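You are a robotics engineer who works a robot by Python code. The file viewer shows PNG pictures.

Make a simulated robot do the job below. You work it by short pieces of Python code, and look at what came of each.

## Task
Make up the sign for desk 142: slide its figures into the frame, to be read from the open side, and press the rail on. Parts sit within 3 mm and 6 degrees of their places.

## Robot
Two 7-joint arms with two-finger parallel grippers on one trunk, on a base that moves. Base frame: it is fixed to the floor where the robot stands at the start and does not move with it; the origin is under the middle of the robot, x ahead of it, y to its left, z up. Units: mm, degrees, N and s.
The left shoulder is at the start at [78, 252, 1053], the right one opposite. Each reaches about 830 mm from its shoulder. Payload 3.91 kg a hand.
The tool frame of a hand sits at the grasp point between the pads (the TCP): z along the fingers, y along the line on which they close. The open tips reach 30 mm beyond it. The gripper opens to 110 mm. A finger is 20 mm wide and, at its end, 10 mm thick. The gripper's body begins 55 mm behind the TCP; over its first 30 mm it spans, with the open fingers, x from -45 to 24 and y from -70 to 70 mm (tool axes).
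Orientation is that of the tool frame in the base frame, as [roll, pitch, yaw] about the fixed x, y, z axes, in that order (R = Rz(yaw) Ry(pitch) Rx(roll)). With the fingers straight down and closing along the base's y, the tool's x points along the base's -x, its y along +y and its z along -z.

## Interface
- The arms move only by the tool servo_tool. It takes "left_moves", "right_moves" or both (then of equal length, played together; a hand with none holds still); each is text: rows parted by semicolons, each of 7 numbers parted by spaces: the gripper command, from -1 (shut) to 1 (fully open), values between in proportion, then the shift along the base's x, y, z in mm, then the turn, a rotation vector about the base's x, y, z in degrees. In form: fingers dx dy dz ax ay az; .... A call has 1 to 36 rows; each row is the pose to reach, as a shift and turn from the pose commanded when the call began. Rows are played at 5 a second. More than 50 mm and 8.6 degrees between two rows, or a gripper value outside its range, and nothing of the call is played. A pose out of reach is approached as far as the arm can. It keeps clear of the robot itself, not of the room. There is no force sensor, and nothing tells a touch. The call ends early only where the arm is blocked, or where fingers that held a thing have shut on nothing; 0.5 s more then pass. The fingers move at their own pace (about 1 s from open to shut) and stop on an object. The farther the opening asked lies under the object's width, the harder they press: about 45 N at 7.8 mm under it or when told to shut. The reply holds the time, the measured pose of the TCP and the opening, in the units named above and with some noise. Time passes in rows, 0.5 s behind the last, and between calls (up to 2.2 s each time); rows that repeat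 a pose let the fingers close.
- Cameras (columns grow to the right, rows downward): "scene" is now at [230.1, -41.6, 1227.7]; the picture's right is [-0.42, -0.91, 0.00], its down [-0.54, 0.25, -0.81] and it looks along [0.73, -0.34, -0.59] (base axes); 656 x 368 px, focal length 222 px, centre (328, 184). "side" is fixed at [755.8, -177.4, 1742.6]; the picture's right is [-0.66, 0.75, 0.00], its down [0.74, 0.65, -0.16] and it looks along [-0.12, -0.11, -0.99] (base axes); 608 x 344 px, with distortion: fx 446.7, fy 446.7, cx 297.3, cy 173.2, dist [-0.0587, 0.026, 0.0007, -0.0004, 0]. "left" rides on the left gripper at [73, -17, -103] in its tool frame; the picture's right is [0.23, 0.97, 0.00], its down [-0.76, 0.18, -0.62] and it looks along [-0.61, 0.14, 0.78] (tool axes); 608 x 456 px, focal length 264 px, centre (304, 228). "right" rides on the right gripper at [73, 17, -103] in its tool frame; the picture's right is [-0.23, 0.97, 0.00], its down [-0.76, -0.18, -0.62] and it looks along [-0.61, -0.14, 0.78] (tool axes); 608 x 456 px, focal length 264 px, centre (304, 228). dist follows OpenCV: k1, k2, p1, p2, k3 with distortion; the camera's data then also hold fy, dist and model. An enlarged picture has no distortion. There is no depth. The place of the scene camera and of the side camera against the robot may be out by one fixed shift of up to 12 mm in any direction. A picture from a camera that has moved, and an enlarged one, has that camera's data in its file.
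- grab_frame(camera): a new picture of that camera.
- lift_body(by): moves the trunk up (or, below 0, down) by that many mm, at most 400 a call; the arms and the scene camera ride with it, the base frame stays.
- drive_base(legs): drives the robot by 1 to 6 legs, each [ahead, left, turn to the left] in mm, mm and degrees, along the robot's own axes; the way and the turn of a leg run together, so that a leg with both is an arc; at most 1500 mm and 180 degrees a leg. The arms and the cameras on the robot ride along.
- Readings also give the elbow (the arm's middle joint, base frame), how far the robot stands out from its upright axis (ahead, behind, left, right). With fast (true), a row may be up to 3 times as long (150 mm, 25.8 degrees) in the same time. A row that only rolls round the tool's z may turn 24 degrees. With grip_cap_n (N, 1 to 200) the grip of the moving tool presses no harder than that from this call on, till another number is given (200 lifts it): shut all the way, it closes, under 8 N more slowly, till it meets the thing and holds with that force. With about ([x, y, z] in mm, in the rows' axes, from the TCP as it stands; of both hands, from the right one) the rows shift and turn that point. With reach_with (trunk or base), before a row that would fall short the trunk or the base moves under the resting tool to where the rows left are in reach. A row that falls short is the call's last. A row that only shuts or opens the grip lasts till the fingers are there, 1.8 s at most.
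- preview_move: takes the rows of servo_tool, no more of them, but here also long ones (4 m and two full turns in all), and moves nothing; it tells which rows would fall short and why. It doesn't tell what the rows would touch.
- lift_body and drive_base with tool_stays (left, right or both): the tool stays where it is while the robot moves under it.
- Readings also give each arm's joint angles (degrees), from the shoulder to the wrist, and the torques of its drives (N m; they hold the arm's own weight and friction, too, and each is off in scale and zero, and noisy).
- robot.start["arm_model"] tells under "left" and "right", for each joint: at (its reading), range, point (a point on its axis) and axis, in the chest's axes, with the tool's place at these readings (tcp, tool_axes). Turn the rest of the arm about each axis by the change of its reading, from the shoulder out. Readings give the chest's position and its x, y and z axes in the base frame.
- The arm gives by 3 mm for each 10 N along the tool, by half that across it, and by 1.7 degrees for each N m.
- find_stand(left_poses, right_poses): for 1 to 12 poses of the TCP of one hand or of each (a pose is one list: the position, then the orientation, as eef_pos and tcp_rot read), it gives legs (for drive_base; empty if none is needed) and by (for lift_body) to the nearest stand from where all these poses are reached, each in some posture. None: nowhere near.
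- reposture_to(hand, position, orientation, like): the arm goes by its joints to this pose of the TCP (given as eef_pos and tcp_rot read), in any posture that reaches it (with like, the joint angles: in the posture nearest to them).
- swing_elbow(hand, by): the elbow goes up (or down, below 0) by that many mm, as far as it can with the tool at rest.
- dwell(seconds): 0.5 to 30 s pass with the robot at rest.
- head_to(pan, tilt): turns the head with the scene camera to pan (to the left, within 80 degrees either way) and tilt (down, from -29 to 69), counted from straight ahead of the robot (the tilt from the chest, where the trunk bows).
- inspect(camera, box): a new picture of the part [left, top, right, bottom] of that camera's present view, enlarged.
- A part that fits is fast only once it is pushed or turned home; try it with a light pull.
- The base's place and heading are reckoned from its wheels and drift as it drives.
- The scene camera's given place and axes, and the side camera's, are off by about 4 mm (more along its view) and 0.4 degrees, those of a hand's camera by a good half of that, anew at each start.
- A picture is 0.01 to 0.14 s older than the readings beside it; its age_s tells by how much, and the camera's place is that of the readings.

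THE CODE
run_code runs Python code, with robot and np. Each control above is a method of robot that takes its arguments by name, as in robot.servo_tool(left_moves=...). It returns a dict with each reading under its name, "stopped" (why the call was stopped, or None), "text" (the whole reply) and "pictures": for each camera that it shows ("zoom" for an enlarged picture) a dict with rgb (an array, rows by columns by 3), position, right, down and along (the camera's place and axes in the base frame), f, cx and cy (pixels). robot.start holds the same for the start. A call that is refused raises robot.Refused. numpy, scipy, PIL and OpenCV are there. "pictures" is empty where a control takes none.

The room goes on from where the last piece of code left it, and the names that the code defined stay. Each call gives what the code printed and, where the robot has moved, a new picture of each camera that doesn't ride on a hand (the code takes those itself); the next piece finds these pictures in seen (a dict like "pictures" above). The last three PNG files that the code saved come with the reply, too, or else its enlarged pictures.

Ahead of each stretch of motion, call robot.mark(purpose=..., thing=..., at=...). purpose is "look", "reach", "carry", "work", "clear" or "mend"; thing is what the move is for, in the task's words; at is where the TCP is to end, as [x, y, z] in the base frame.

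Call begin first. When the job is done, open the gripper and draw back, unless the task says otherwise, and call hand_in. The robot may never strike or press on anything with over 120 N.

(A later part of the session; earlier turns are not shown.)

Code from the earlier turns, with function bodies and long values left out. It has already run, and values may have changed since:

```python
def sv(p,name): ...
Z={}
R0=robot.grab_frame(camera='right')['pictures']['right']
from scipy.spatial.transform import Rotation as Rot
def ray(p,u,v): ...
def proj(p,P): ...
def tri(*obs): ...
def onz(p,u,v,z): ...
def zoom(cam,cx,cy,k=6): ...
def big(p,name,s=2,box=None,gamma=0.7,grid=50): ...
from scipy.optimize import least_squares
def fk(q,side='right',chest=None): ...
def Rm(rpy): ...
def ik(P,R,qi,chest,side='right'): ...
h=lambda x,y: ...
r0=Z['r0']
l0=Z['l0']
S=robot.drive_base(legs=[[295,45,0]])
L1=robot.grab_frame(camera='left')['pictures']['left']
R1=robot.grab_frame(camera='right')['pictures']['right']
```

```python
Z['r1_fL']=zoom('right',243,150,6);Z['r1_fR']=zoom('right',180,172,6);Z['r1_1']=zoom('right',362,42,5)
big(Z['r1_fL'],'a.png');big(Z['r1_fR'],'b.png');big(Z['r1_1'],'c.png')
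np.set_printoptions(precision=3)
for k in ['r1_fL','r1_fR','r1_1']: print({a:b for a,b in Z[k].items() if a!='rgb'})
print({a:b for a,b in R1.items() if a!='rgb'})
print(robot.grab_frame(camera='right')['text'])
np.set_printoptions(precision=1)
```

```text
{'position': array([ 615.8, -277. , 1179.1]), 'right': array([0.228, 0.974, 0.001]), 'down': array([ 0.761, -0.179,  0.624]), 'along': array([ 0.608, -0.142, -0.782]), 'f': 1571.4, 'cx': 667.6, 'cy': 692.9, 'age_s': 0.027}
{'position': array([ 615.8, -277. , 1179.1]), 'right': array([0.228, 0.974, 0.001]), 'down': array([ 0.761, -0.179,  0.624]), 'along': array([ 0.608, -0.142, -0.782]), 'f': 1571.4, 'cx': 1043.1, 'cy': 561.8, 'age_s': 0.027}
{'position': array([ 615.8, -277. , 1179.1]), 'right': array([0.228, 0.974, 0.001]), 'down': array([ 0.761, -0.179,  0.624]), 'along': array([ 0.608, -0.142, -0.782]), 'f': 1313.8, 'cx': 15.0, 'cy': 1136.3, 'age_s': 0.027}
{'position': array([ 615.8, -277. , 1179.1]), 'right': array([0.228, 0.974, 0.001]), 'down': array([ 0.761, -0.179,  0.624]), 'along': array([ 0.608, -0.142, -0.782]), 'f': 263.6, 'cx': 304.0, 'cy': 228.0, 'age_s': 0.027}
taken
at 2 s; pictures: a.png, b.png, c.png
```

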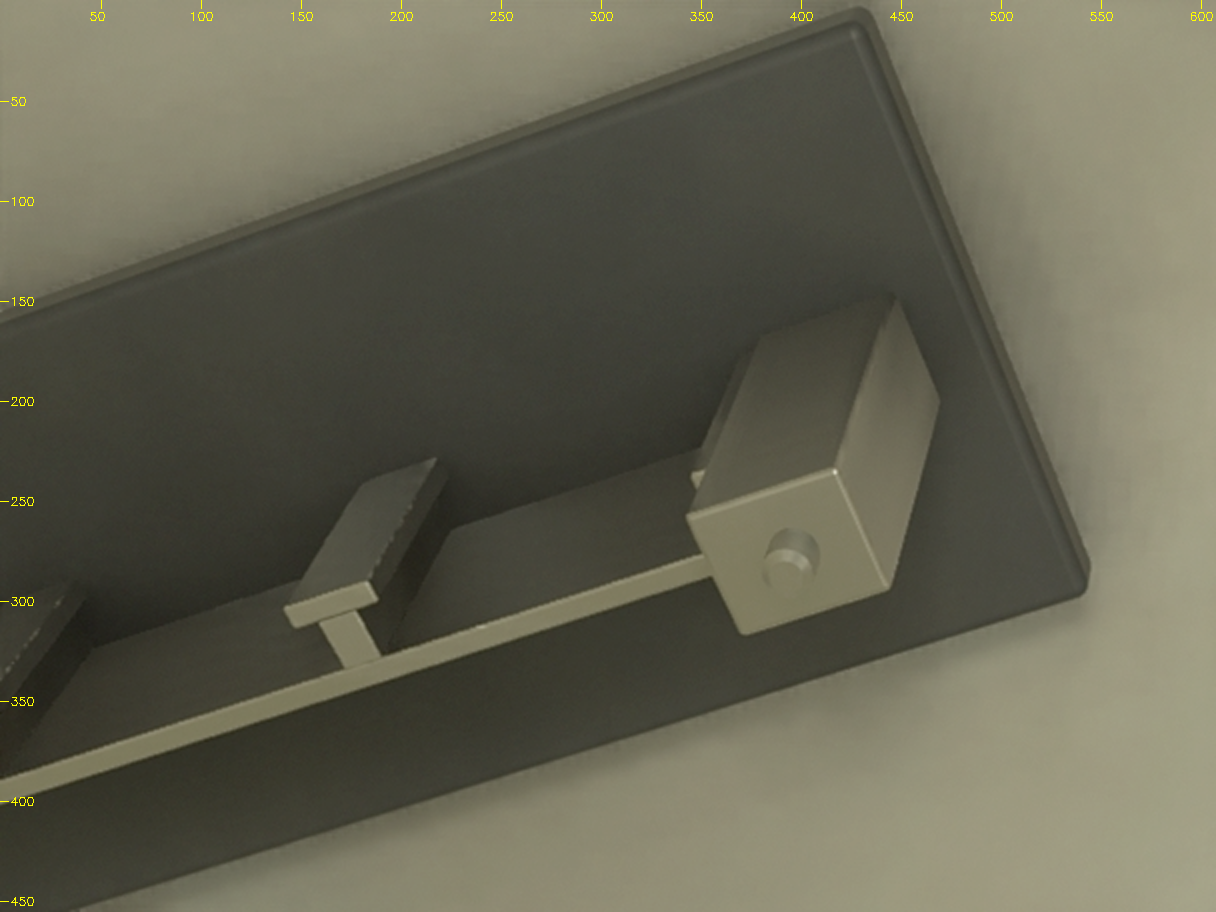

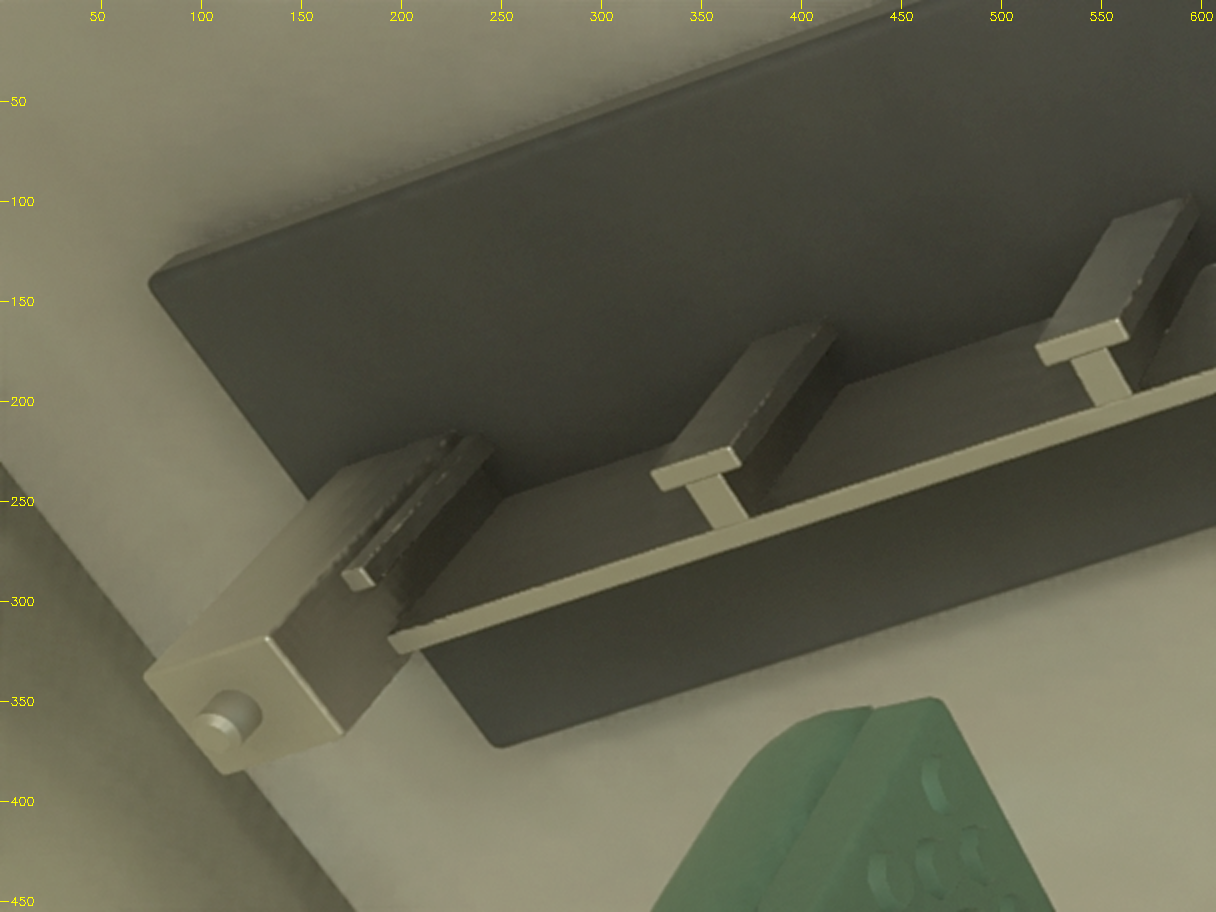

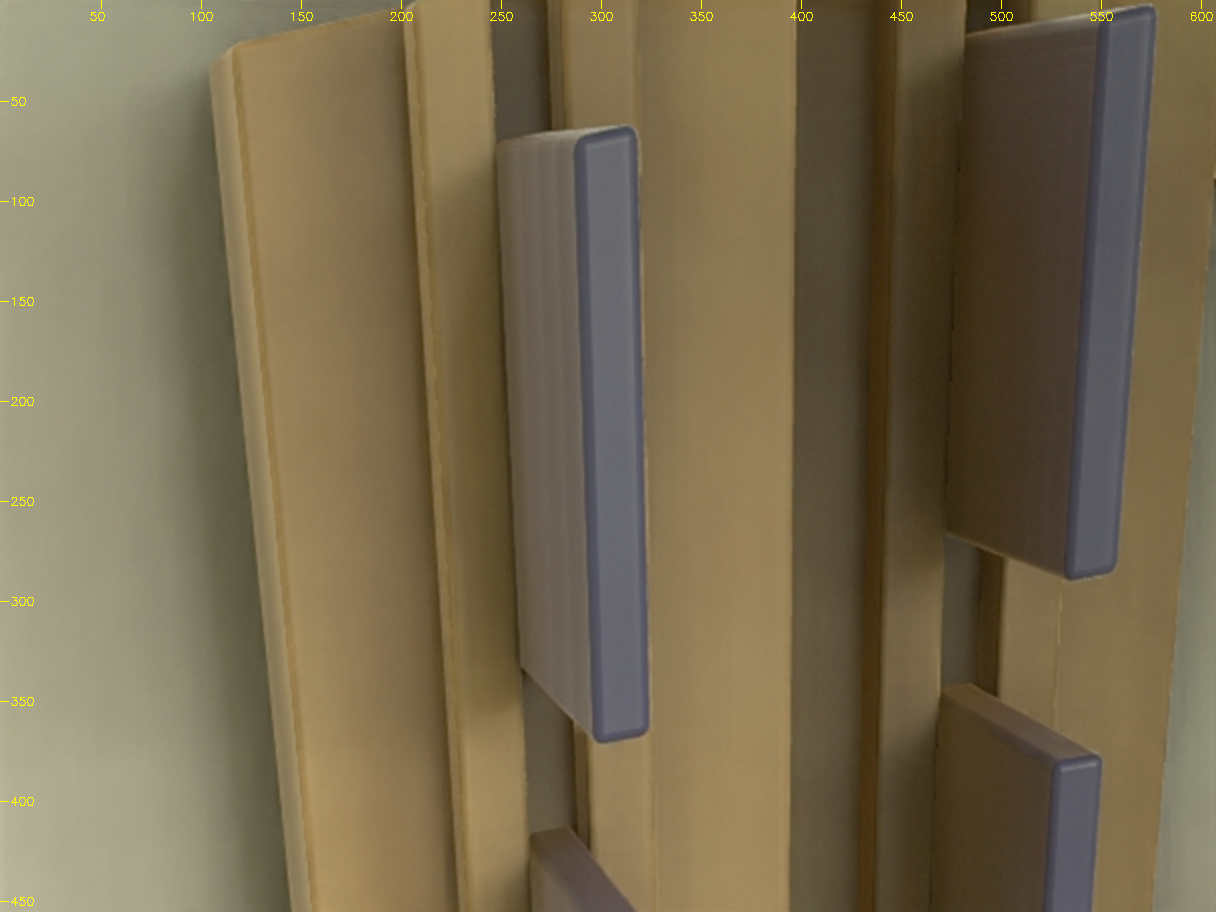

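```python
# frame local: u = away from robot (thickness dir), v = to the left, w up from the base's top; origin: slot centre of the middle slot
names=['pitch','web','gap','fl','lip','wall','hw','hp','pl','pu0','pu1']
d0=dict(pitch=55.4,web=5.1,gap=6.8,fl=2.7,lip=3.2,wall=2.7,hw=38.5,hp=56.4,pl=18.7,pu0=-7.6,pu1=7.6)
def fpt(k,d):
    g=d['gap']/2;P=d['pitch'];w=d['web']/2;e=1.5*P-w
    t,s=k.split(':')
    if t in('T1','T2'):
        c=P/2 if t=='T1' else -P/2
        u={'n':-g-d['fl'],'m':-g,'i':-g,'b':g}[s[0]]; hw=w+d['lip'] if s[0] in 'nm' else w
        return np.array([u,c+(hw if s[1]=='l' else -hw),0 if s[-1]=='0' else d['hw']])
    if t in('PL','PR'):
        u=d['pu0'] if s[0]=='n' else d['pu1']
        v=(e+d['pl'] if s[1]=='l' else e) if t=='PL' else (-e if s[1]=='l' else -e-d['pl'])
        return np.array([u,v,0 if s[-1]=='0' else d['hp']])
    if t in('ER','EL'):
        sg=-1 if t=='ER' else 1
        u={'n':-g-d['fl'],'m':-g,'b':g,'f':g+d['wall']}[s[0]]
        return np.array([u,sg*(e-(d['lip'] if s[1]=='i' else 0)),0 if s[-1]=='0' else d['hw']])
OB={'r1':[('r1_fL',{'T1:nr':(284,607),'T1:nl':(368,580),'T1:ml':(379,601),'T1:mr':(295,628),'T1:ir':(319,621),'T1:il':(355,609),'T1:br':(345,669),'T1:bl':(382,657),'T1:nl0':(436,457),'T1:bl0':(451,528),'PL:nr':(686,516),'PL:nl':(836,468),'PL:fl':(891,589),'PL:fr':(743,636),'PL:nl0':(894,292),'PL:fl0':(941,401)}),
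 ('r1_fR',{'T2:nr':(650,473),'T2:nl':(730,446),'T2:ml':(742,466),'T2:mr':(663,492),'T2:ir':(685,485),'T2:il':(719,474),'T2:br':(716,530),'T2:bl':(750,518),'T2:bl0':(845,386),'PR:nr':(142,677),'PR:nl':(268,635),'PR:fl':(345,735),'PR:fr':(224,775),'ER:no':(341,572),'ER:ni':(361,565),'ER:mi':(375,584),'ER:mo':(355,591),'ER:bo':(387,634),'ER:fo':(402,653)})],
 'side':[('d_fL',{'T1:nr':(488,191),'T1:nl':(540,230),'T1:ml':(531,241),'T1:mr':(480,202),'T1:br':(470,244),'T1:bl':(492,261),'T1:il':(515,231),'PL:nr':(741,364),'PL:nl':(826,429),'PL:fl':(771,500),'PL:fr':(685,435),'PL:nl0':(870,481),'PL:fl0':(820,546)}),
 ('d_fR',{'ER:bo':(424,254),'ER:fo':(416,266),'ER:mo':(452,225),'ER:mi':(465,235),'T2:br':(643,416),'T2:bl':(666,433),'T2:il':(689,404),'PR:nr':(351,115),'PR:nl':(433,177),'PR:fl':(378,243),'PR:fr':(295,182)})],
 'l0':[('l0',{'PL:nr':(211,662),'PL:nl':(291,671),'PL:fl':(317,719),'PL:nl0':(446,553),'PL:fl0':(465,592),'T1:nl':(70,602),'T1:nr':(28,597),'T1:bl':(76,630)})]}
def adj(p,c):
    R=Rot.from_rotvec(np.radians(c[3:])).as_matrix();q=dict(p)
    q['position']=p['position']+c[:3]
    for k in('right','down','along'): q[k]=R@p[k]
    return q
def Rz(a): return Rot.from_euler('z',a,degrees=True).as_matrix()
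def res(x):
    d=dict(zip(names,x[4:15]));out=[]
    for i,(g,sp,sa) in enumerate([('r1',1,.2),('side',12,.4),('l0',4,.4)]):
        c=x[15+6*i:21+6*i];out+=list(c[:3]/sp)+list(c[3:]/sa)
        for zn,pts in OB[g]:
            p=adj(Z[zn],c)
            for k,uv in pts.items(): out+=list((proj(p,x[:3]+Rz(x[3])@fpt(k,d))-np.array(uv)/2)/.6)
    return np.array(out)
s=least_squares(res,np.r_[750,-466,774,4.5,[d0[n] for n in names],np.zeros(18)])
np.set_printoptions(precision=2)
FD=dict(zip(names,s.x[4:15]));FP=s.x[:4]
print(FP,{k:round(v,2) for k,v in FD.items()},s.x[15:].reshape(3,6),np.std(s.fun))
t=np.array([onz(Z['r1_1'],x/2,y/2,867) for x,y in [(575,135),(637,123),(650,736),(593,745)]]);print(t,t.mean(0))
```

```text
[ 759.   -468.57  769.92    4.83] {'pitch': np.float64(56.33), 'web': np.float64(5.08), 'gap': np.float64(6.87), 'fl': np.float64(2.9), 'lip': np.float64(3.34), 'wall': np.float64(3.0), 'hw': np.float64(39.47), 'hp': np.float64(58.19), 'pl': np.float64(19.36), 'pu0': np.float64(-7.76), 'pu1': np.float64(7.81)} [[-0.12 -0.14 -0.01 -0.29  0.   -0.17]
 [ 9.43  5.64 -6.5  -0.05  0.07  0.34]
 [ 0.92  1.65  0.88 -0.07  0.09  0.42]] 0.8614556480560719
[[ 624.46 -227.26  867.  ]
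 [ 624.9  -221.62  867.  ]
 [ 674.7  -224.62  867.  ]
 [ 674.17 -230.45  867.  ]] [ 649.56 -225.99  867.  ]
at 2 s; pictures: none, as the robot has not moved
```

```python
from scipy.spatial.transform import Slerp
CP=np.array([688.7,-293.7,1075.6]); CR=Rm([180,0,180]); CG=1.0
def gcmd(mm): return -1+2*mm/110
def rows_from(Ps,Rs,Gs):
    return '; '.join(' '.join('%.3f'%v for v in [g,*(p-CP),*np.degrees(Rot.from_matrix(r@CR.T).as_rotvec())]) for p,r,g in zip(Ps,Rs,Gs))
LOG=[]
def play(Ps,Rs,Gs,preview=False,**kw):
    global CP,CR,CG,S
    t=rows_from(Ps,Rs,Gs)
    if preview: print(robot.preview_move(right_moves=t)['text']); return
    S=robot.servo_tool(right_moves=t,**kw)
    CP=np.array(Ps[-1],float);CR=Rs[-1];CG=Gs[-1]
    LOG.append((CP.copy(),CR.copy(),{k:v for k,v in S.items() if k!='pictures'}))
    print('stopped',S['stopped'],'| cmd',CP,Rot.from_matrix(CR).as_euler('xyz',degrees=True),'| read',S['right_eef_pos'],S['right_tcp_rot'],'gap',S['right_finger_gap'])
    print('  q',S['right_joint angles'],'tau',S['right_joint torques'],'elbow',S['right_elbow'],'chest',S['chest position'])
    if S['stopped']: print(S['text'])
def line(P,R=None,g=None,n=5,ease=True,**kw):
    R=CR if R is None else R; g=CG if g is None else g
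    t=np.arange(1,n+1)/n
    if ease: t=0.4*t+0.6*(3*t*t-2*t**3)
    t=np.clip(t,0,1)
    sl=Slerp([0,1],Rot.from_matrix([CR,R]))
    play([CP+(np.array(P)-CP)*k for k in t],list(sl(t).as_matrix()),[g]*n,**kw)
line([649,-226.5,914],Rm([180,0,176.4]),gcmd(26),n=6,preview=True)
robot.mark(purpose='reach',thing='figure 1',at=[649,-226.5,914])
line([649,-226.5,914],Rm([180,0,176.4]),gcmd(26),n=6)
print(S['pictures'].keys())
R2=robot.grab_frame(camera='right')['pictures']['right']; big(R2,'a.png',gamma=.8)
u,v=proj(R2,[649,-226.5,866]); Z['r2_1']=zoom('right',u,v,3.5); big(Z['r2_1'],'b.png');
```

```text
every row is in reach
stopped None | cmd [ 649.  -226.5  914. ] [180.    0.  176.4] | read [647.5, -225.5, 912.3] [-180.0, 0.0, 176.4] gap 26.3
  q [8.4, 130.6, 25.5, 140.0, 111.9, -59.9, 65.4] tau [9.6, 5.99, 5.25, -2.95, 0.15, -0.05, -0.01] elbow [495.7, -452.9, 1249.1] chest [361.0, 44.7, 1063.2]
dict_keys([])
at 4 s; pictures: scene, side, a.png, b.png
```

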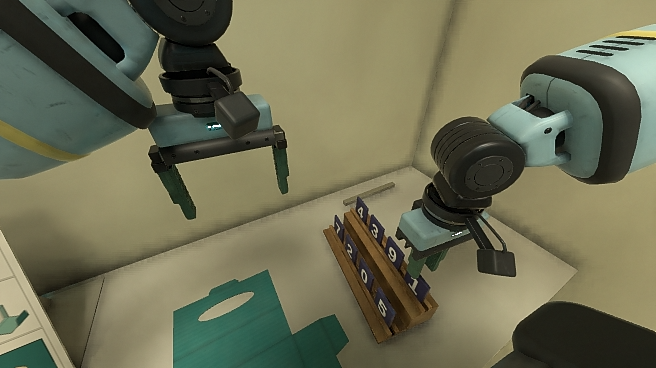

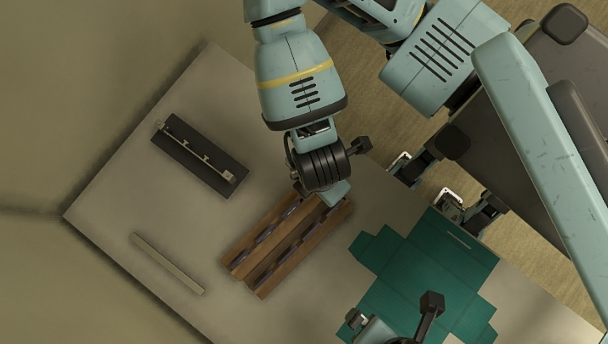

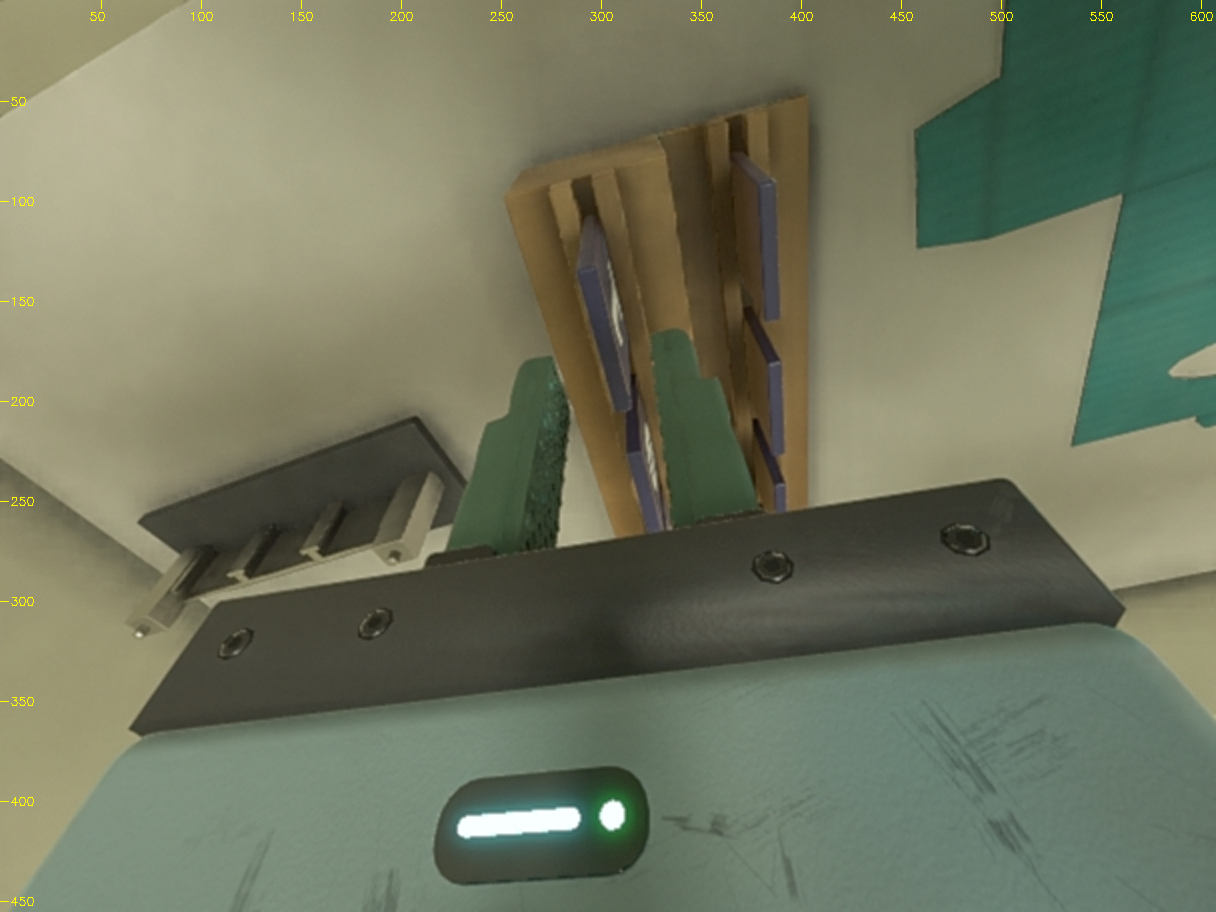

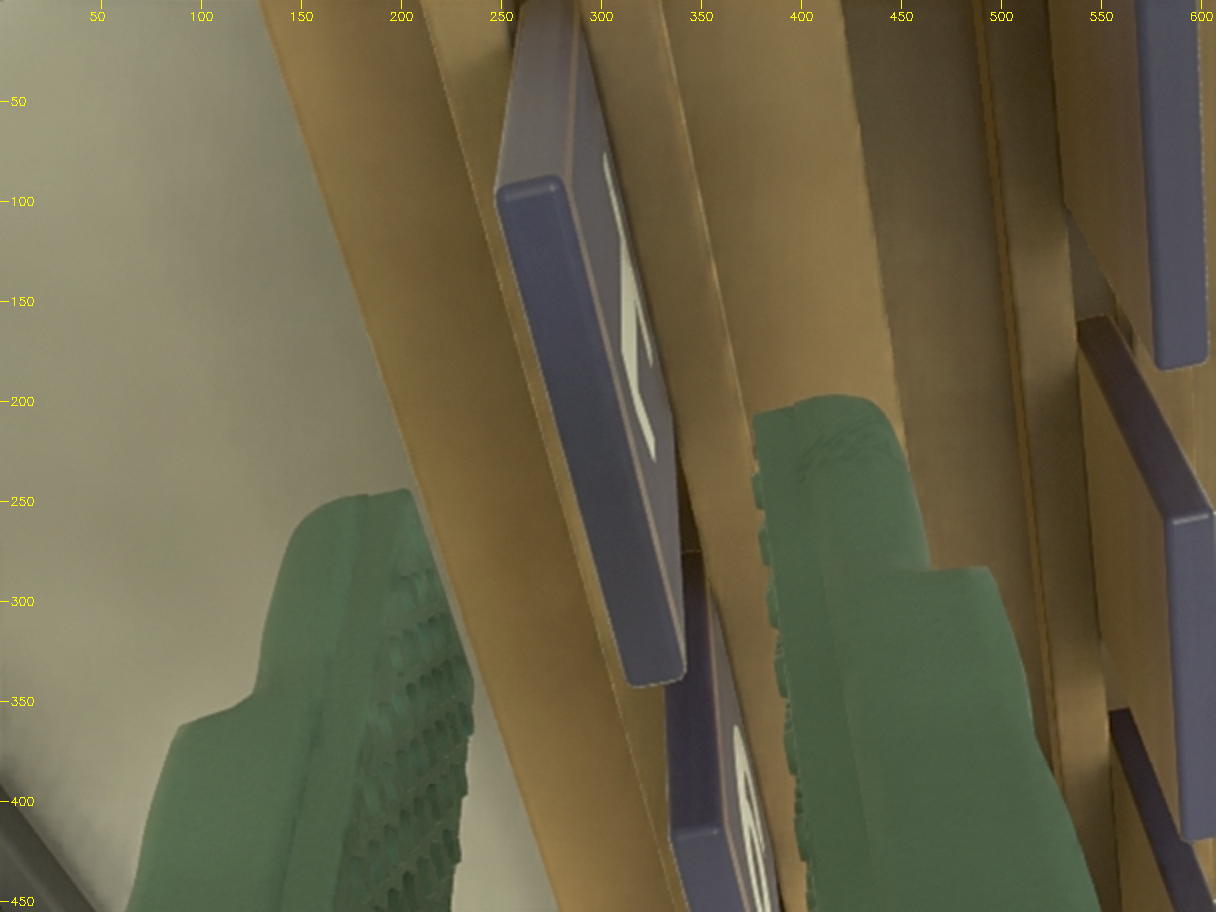

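```python
p=Z['r2_1'];q=Z['r1_1']
print(p['position'],p['along'])
for A,B in [((495,190),(575,135)),((563,175),(637,123)),((688,679),(650,736)),((628,690),(593,745))]:
    print(tri((p,A[0]/2,A[1]/2),(q,B[0]/2,B[1]/2)))
# tool frame implied by camera data
Rt=Rm(S['right_tcp_rot']);Pt=np.array(S['right_eef_pos'])
np.set_printoptions(precision=4)
print('cam in tool',Rt.T@(p['position']-Pt),[Rt.T@p[k] for k in('right','down','along')])
np.set_printoptions(precision=2)
for A in [(411,488),(474,682),(752,413)]: print('tip',Rt.T@(onz(p,A[0]/2,A[1]/2,Pt[2]-30)-Pt))
Z['r2_fL']=zoom('right',187,260,6);Z['r2_fR']=zoom('right',105,290,6)
big(Z['r2_fL'],'a.png');big(Z['r2_fR'],'b.png')
Z['s2']=zoom('scene',420,275,6);big(Z['s2'],'c.png');
```

```text
[ 576.3 -204.4 1015.9] [ 0.6  -0.18 -0.78]
(array([ 623.94, -227.73,  866.91]), array([0.71, 0.71]))
(array([ 624.39, -222.11,  866.86]), array([0.72, 0.72]))
(array([ 674.37, -225.18,  866.15]), array([0.83, 0.83]))
(array([ 673.76, -231.06,  866.43]), array([0.84, 0.84]))
cam in tool [  72.3844   16.5877 -103.6   ] [array([-0.2296,  0.9732,  0.0019]), array([-0.7605, -0.1782, -0.6244]), array([-0.6074, -0.1448,  0.7811])]
tip [  7.41 -14.95  30.  ]
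tip [-11.7  -15.11  30.  ]
tip [ 7.55 12.86 30.  ]
at 4 s; pictures: a.png, b.png, c.png
```

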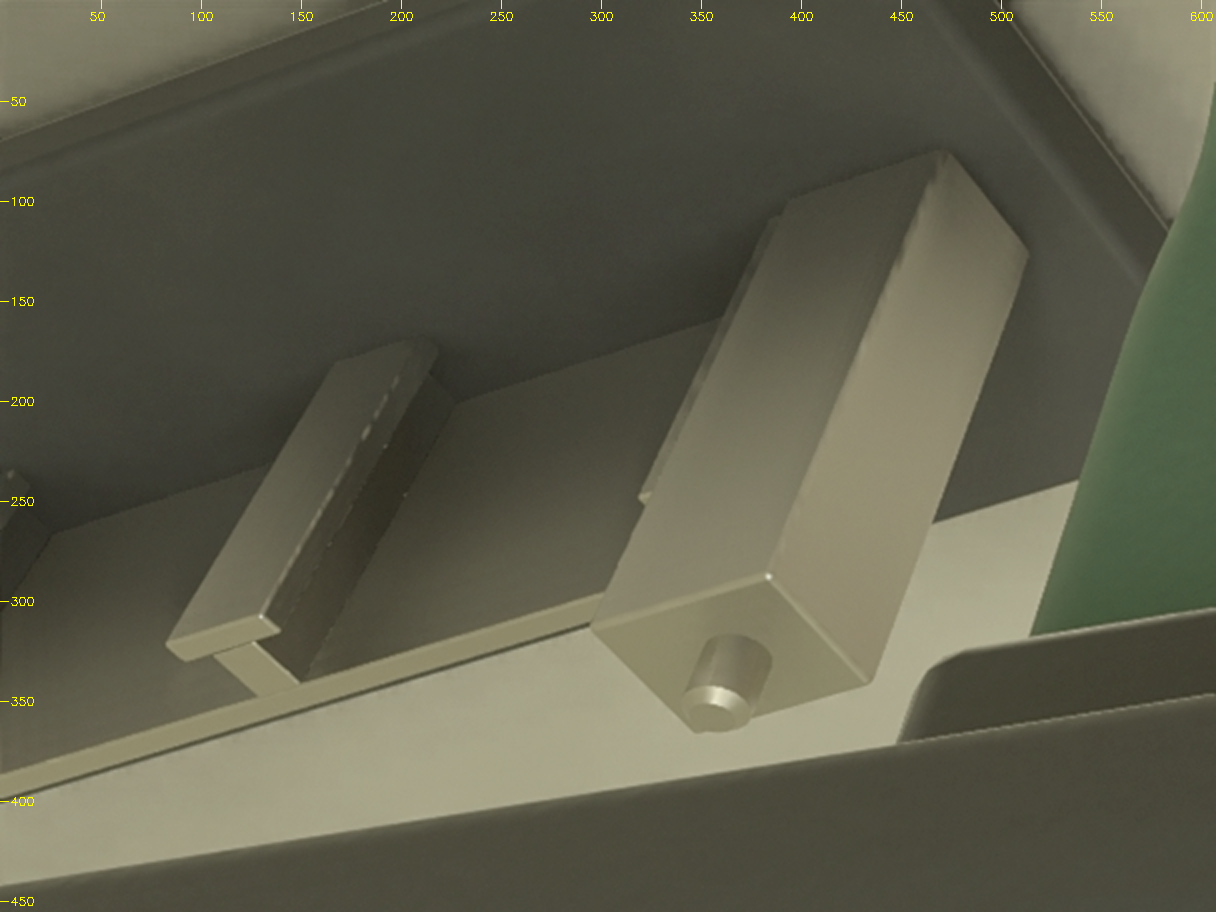

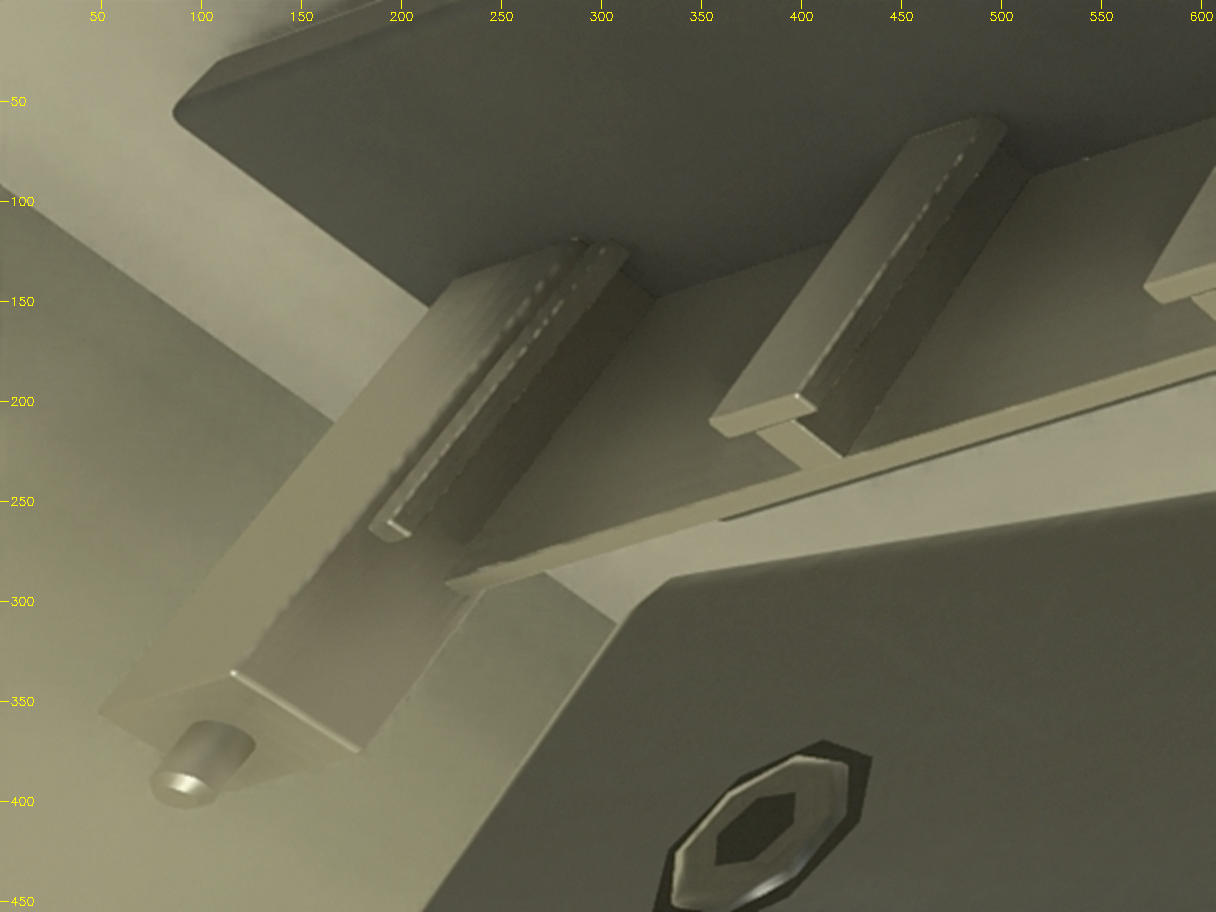

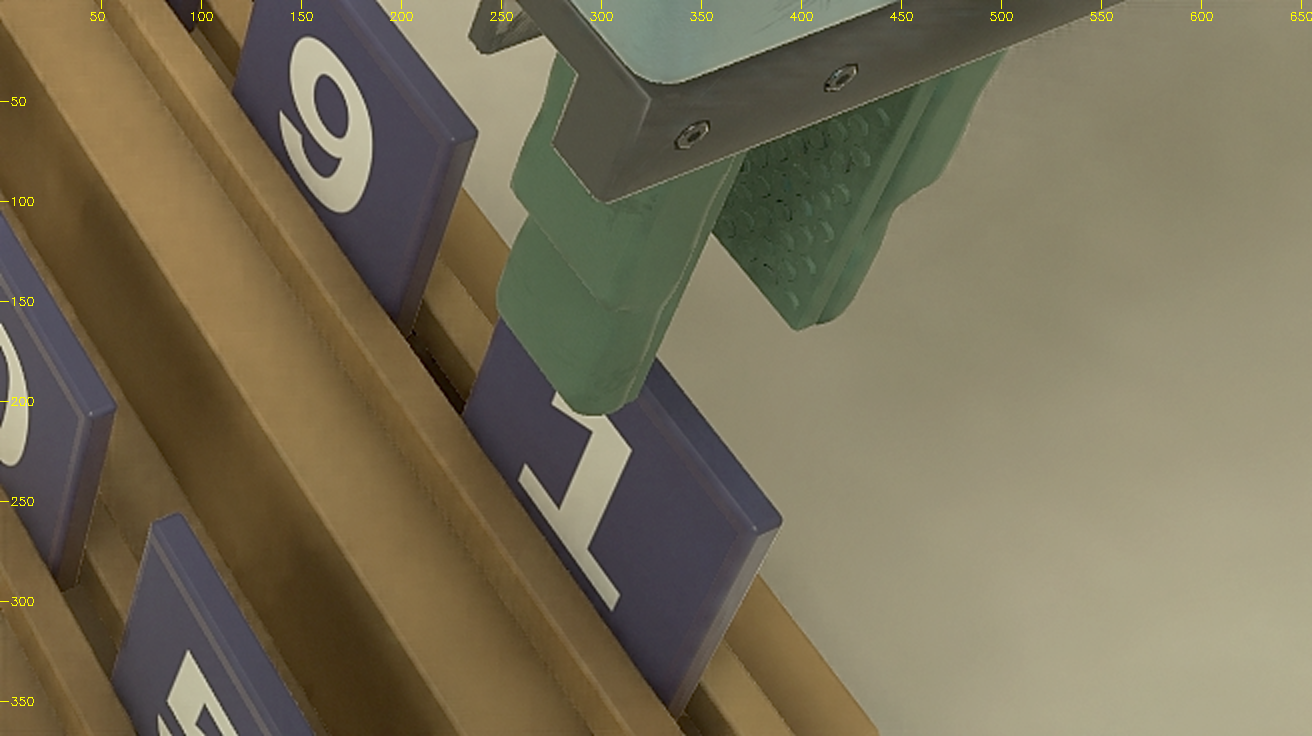

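```python
# nominal camera axes in the tool, averaged from the pictures so far
def axes(p): return np.array([p['right'],p['down'],p['along']]).T
As=[Rm([180,0,180]).T@axes(R0),Rm([180,0,180]).T@axes(R1),Rm([180,0,176.4]).T@axes(R2)]
AC=Rot.from_matrix(As).mean().as_matrix()
np.set_printoptions(precision=4);print(AC.T,[np.degrees(Rot.from_matrix(a@AC.T).as_rotvec()) for a in As]);np.set_printoptions(precision=2)
def tcam(p,pos=None,A=None):
    q=dict(p);q['position']=np.array(PC if pos is None else pos,float);A=AC if A is None else A
    q['right'],q['down'],q['along']=A.T;return q
PC=np.array([73,17,-103.])
X,e=tri((tcam(Z['r1_fR'],PC+[0,42,0]),941/2,697/2),(tcam(Z['r2_1']),411/2,488/2));print('tip corner',X,e)
for A in [(411,488),(474,682),(752,413)]: print('tip',onz(tcam(Z['r2_1']),A[0]/2,A[1]/2,X[2]))
OB['r2']=[('r2_fL',{'T1:nr':(165,643),'T1:nl':(261,614),'T1:ml':(281,632),'T1:mr':(185,662),'T1:ir':(213,654),'T1:il':(253,641),'T1:br':(260,697),'T1:bl':(301,684),'T1:bl0':(455,403),'PL:nr':(589,628),'PL:nl':(769,574),'PL:fl':(872,684),'PL:nl0':(945,147),'PL:fl0':(1030,254),'PL:nr0':(788,199)}),
('r2_fR',{'T2:nr':(708,420),'T2:nl':(798,394),'T2:ml':(818,409),'T2:mr':(728,437),'T2:ir':(756,431),'T2:il':(792,420),'T2:br':(806,469),'T2:bl':(844,457),'T2:bl0':(1031,175),'PR:nr':(97,712),'PR:nl':(233,672),'PR:fl':(362,751),'ER:bo':(444,582),'ER:mi':(412,535),'ER:ni':(391,521),'ER:bo0':(657,297)})]
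GR=[('r1',1,.2),('r2',1,.2),('side',12,.4),('l0',4,.4)]
def res(x):
    d=dict(zip(names,x[4:15]));out=[]
    for i,(g,sp,sa) in enumerate(GR):
        c=x[15+6*i:21+6*i];out+=list(c[:3]/sp)+list(c[3:]/sa)
        for zn,pts in OB[g]:
            p=adj(Z[zn],c)
            for k,uv in pts.items(): out+=list((proj(p,x[:3]+Rz(x[3])@fpt(k,d))-np.array(uv)/2)/.6)
    return np.array(out)
s=least_squares(res,np.r_[750,-466,774,4.5,[d0[n] for n in names],np.zeros(6*len(GR))])
FD=dict(zip(names,s.x[4:15]));FP=s.x[:4];ADJ=dict(zip([g[0] for g in GR],s.x[15:].reshape(-1,6)))
print(FP,{k:float(round(v,2)) for k,v in FD.items()},ADJ,np.std(s.fun))
p=adj(Z['r2_1'],ADJ['r2']);q=adj(Z['r1_1'],ADJ['r1'])
for A,B in [((495,190),(575,135)),((563,175),(637,123)),((688,679),(650,736)),((628,690),(593,745))]:
    print(tri((p,A[0]/2,A[1]/2),(q,B[0]/2,B[1]/2)))
t=np.array([onz(tcam(Z['r2_1']),A[0]/2,A[1]/2,46.3) for A in [(495,190),(563,175),(688,679),(628,690)]]);print(t,t.mean(0))
```

```text
[[-0.2282  0.9736  0.0008]
 [-0.7606 -0.1778 -0.6244]
 [-0.6078 -0.1431  0.7811]] [array([ 0.0271, -0.0452, -0.0794]), array([-0.0887,  0.0287, -0.0053]), array([0.0615, 0.0165, 0.0847])]
tip corner [  7.69 -14.42  31.14] [0. 0.]
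tip [  7.69 -14.42  31.14]
tip [-11.5  -14.55  31.14]
tip [ 7.86 13.5  31.14]
[ 758.29 -468.18  769.83    4.85] {'pitch': 56.23, 'web': 5.01, 'gap': 6.89, 'fl': 2.85, 'lip': 3.41, 'wall': 2.98, 'hw': 39.7, 'hp': 58.33, 'pl': 19.3, 'pu0': -7.74, 'pu1': 7.79} {'r1': array([-0.46, -0.32, -0.05, -0.25,  0.06, -0.12]), 'r2': array([ 0.41,  0.19,  0.02, -0.02,  0.1 , -0.05]), 'side': array([ 8.61,  5.25, -7.63, -0.03,  0.07,  0.36]), 'l0': array([-0.09,  1.59,  1.2 , -0.08,  0.13,  0.49])} 0.8338739413481635
(array([ 623.99, -228.53,  864.91]), array([0.2, 0.2]))
(array([ 624.44, -222.86,  864.92]), array([0.2, 0.2]))
(array([ 674.43, -226.03,  865.08]), array([0.16, 0.16]))
(array([ 673.85, -231.93,  865.29]), array([0.14, 0.14]))
[[ 24.34  -3.59  46.3 ]
 [ 24.26   2.04  46.3 ]
 [-25.43   2.1   46.3 ]
 [-25.35  -3.82  46.3 ]] [-0.54 -0.82 46.3 ]
at 4 s; pictures: none, as the robot has not moved
```

```python
def grasp(P,R=None,n=3,cap=20):
    R=CR if R is None else R
    t=np.arange(1,n+1)/n; P=np.array(P,float)
    Ps=[np.r_[CP[:2]+(P[:2]-CP[:2])*min(1,k*1.5),CP[2]+(P[2]-CP[2])*(1-(1-k)**1.4)] for k in t]
    play(Ps+[P],[R]*(n+1),[CG]*n+[-1],grip_cap_n=cap)
robot.mark(purpose='reach',thing='figure 1',at=[647.9,-226.9,884.3])
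grasp([647.9,-226.9,884.3])
Z['r3']=zoom('right',300,175,3);big(Z['r3'],'a.png')
Z['s3']=zoom('scene',420,280,5);big(Z['s3'],'b.png');
```

```text
stopped None | cmd [ 647.9 -226.9  884.3] [180.    0.  176.4] | read [649.9, -227.5, 884.0] [-180.0, 0.1, 176.4] gap 5.3
  q [4.1, 131.5, 23.4, 140.9, 105.9, -55.6, 68.5] tau [9.85, 5.57, 4.89, -2.32, 0.11, -0.01, -0.04] elbow [513.1, -447.8, 1240.1] chest [361.0, 44.8, 1063.2]
at 7 s; pictures: scene, side, a.png, b.png
```

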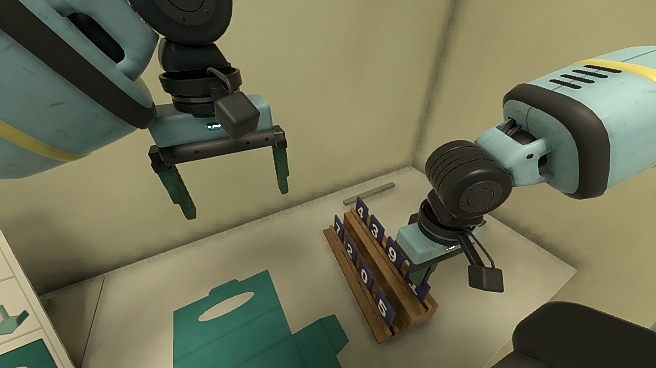

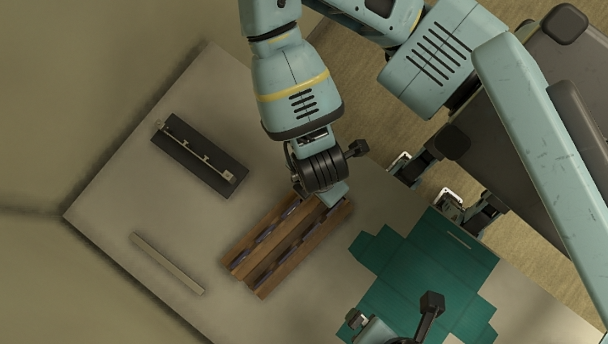

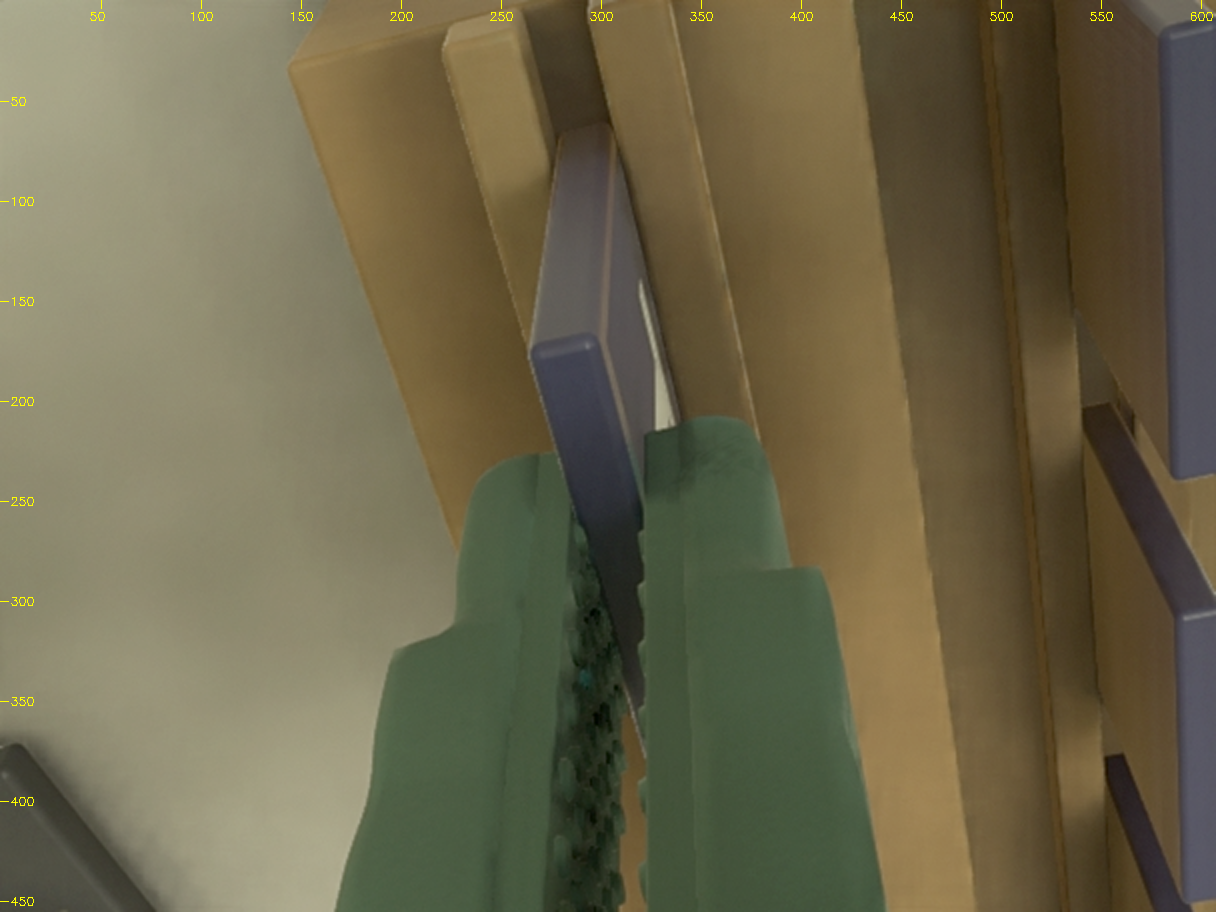

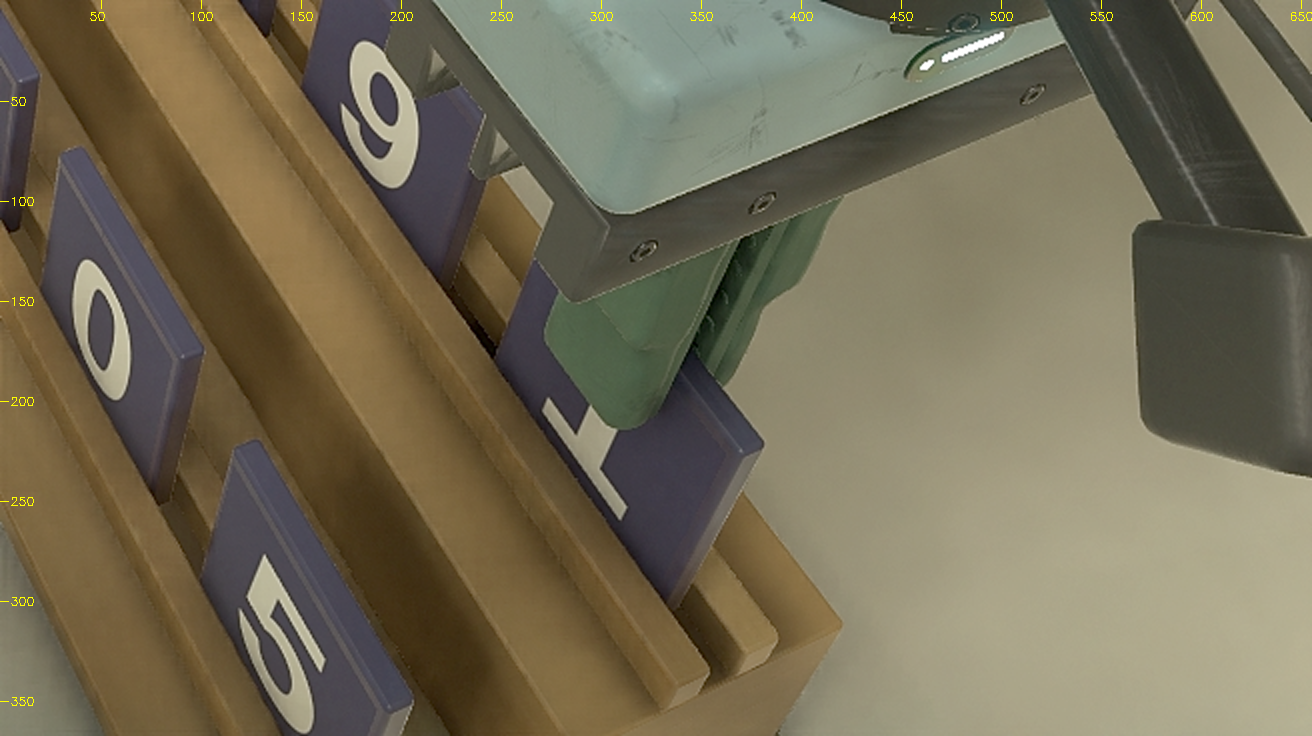

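```python
p=tcam(Z['r3'])
for zt in (16,17,18):
    print(zt,[onz(p,x/2,y/2,zt) for x,y in [(529,346),(597,331)]],[onz(p,x/2,y/2,zt+57.5) for x,y in [(559,132),(611,121)]])
print('tcp by cam',Z['r3']['position']-CR@PC, 'before',R2['position']-CR@PC)
def path(way,step=38,ang=8.0,last=(0.5,0.22)):
    """way: list of (P,yaw,g); corner-rounded path resampled into rows"""
    pts=np.array([np.r_[CP,curyaw(way[0][1]),CG]]+[np.r_[w[0],w[1],w[2]] for w in way],float)
    dense=[pts[0]]
    for i in range(1,len(pts)):
        a,b=pts[i-1],pts[i]
        if i<len(pts)-1:
            c=pts[i+1];la=np.linalg.norm((b-a)[:3]);lc=np.linalg.norm((c-b)[:3]);r=min(RAD,la*.49,lc*.49)
            s0=b+(a-b)*r/la;s1=b+(c-b)*r/lc
            st=dense[-1];dense+=[st+(s0-st)*k for k in np.linspace(0,1,30)[1:]]
            dense+=[(1-k)**2*s0+2*k*(1-k)*b+k*k*s1 for k in np.linspace(0,1,15)[1:]]
        else:
            st=dense[-1];dense+=[st+(b-st)*k for k in np.linspace(0,1,30)[1:]]
    D=np.array(dense);dl=np.linalg.norm(np.diff(D[:,:3],axis=0),axis=1);L=np.r_[0,np.cumsum(dl)]
    mid=(L[1:]+L[:-1])/2; v=np.minimum(step,np.minimum(8+0.5*mid,5+0.5*(L[-1]-mid)))
    T=np.r_[0,np.cumsum(np.maximum(dl/v,abs(np.diff(D[:,3]))/ang))];n=int(np.ceil(T[-1]))
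    Q=np.array([np.interp(np.arange(1,n+1)/n*T[-1],T,D[:,j]) for j in range(5)]).T
    return [q[:3] for q in Q],[Rm([180,0,q[3]]) for q in Q],[float(q[4]) for q in Q]
RAD=22
def curyaw(near):
    y=np.degrees(np.arctan2(CR[1,0],CR[0,0]));return y+360*round((near-y)/360)
def F(u,v,w): return FP[:3]+Rz(FP[3])@np.array([u,v,w])
YF=270+FP[3]
H=F(0,56.2-3,39.7+9+74.5);print(H)
pl=path([([647.9,-226.9,938],176.4,-1),([H[0],H[1],932],YF,-1),(H,YF,-1)])
for a,b in zip(pl[0],pl[1]): print(a,np.degrees(np.arctan2(b[1,0],b[0,0])).round(1))
play(*pl,preview=True)
```

```text
16 [array([24.5 , -2.84, 16.  ]), array([24.48,  2.7 , 16.  ])] [array([23.76, -2.77, 73.5 ]), array([23.59,  2.96, 73.5 ])]
17 [array([24.09, -3.01, 17.  ]), array([24.07,  2.58, 17.  ])] [array([23.48, -2.89, 74.5 ]), array([23.31,  2.88, 74.5 ])]
18 [array([23.69, -3.18, 18.  ]), array([23.66,  2.46, 18.  ])] [array([23.2, -3. , 75.5]), array([23.03,  2.8 , 75.5 ])]
tcp by cam [ 648.29 -226.85  883.8 ] before [ 648.09 -225.95  912.9 ]
[ 753.8  -415.17  893.03]
[ 647.9  -226.9   894.38] 176.4
[ 647.9 -226.9  910.8] 176.4
[ 651.45 -233.22  933.8 ] 179.7
[ 659.86 -248.16  937.32] -172.5
[ 668.26 -263.1   936.85] -164.7
[ 676.67 -278.05  936.37] -156.9
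[ 685.07 -292.99  935.89] -149.0
[ 693.48 -307.93  935.42] -141.2
[ 701.88 -322.87  934.94] -133.4
[ 710.29 -337.82  934.47] -125.6
[ 718.69 -352.76  933.99] -117.8
[ 727.1  -367.7   933.51] -110.0
[ 735.5  -382.65  933.04] -102.2
[ 743.91 -397.59  932.56] -94.3
[ 752.14 -412.21  925.68] -86.7
[ 753.8  -415.17  909.6 ] -85.2
[ 753.8  -415.17  899.33] -85.2
[ 753.8  -415.17  893.03] -85.2
every row is in reach
at 7 s; pictures: scene, side
```

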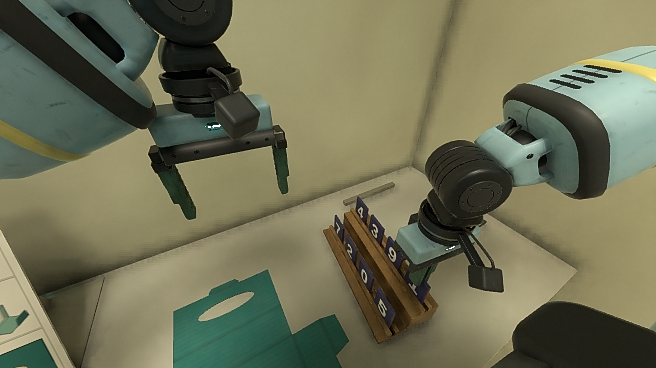

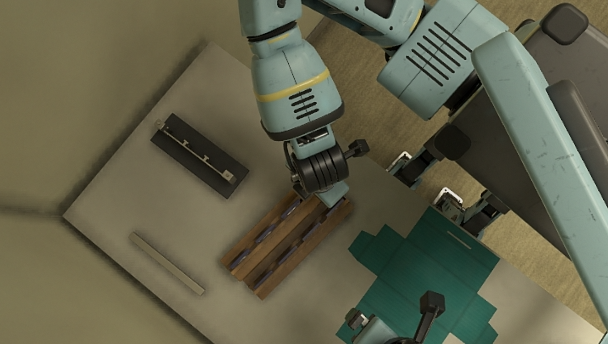

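```python
H=F(0,56.2-5,39.7+9+74.5)
pl=path([([647.9,-226.9,938],176.4,-1),([H[0],H[1],932],YF,-1),(H,YF,-1)])
robot.mark(purpose='carry',thing='figure 1',at=[float(v) for v in H])
play(*pl)
R4=robot.grab_frame(camera='right')['pictures']['right'];big(R4,'a.png',gamma=.8)
Z['r4']=zoom('right',300,125,5);big(Z['r4'],'b.png')
Z['s4']=zoom('scene',440,215,6);big(Z['s4'],'c.png');
```

```text
stopped None | cmd [ 753.97 -417.16  893.03] [-180.      0.    -85.15] | read [755.6, -418.7, 891.9] [179.9, 0.2, -85.2] gap 5.4
  q [0.3, 110.6, 24.8, 105.9, 104.6, -76.6, -70.8] tau [11.24, 9.93, 7.56, -2.05, 0.0, -0.08, -0.01] elbow [466.3, -515.5, 1146.5] chest [361.1, 44.8, 1063.2]
at 11 s; pictures: scene, side, a.png, b.png, c.png
```

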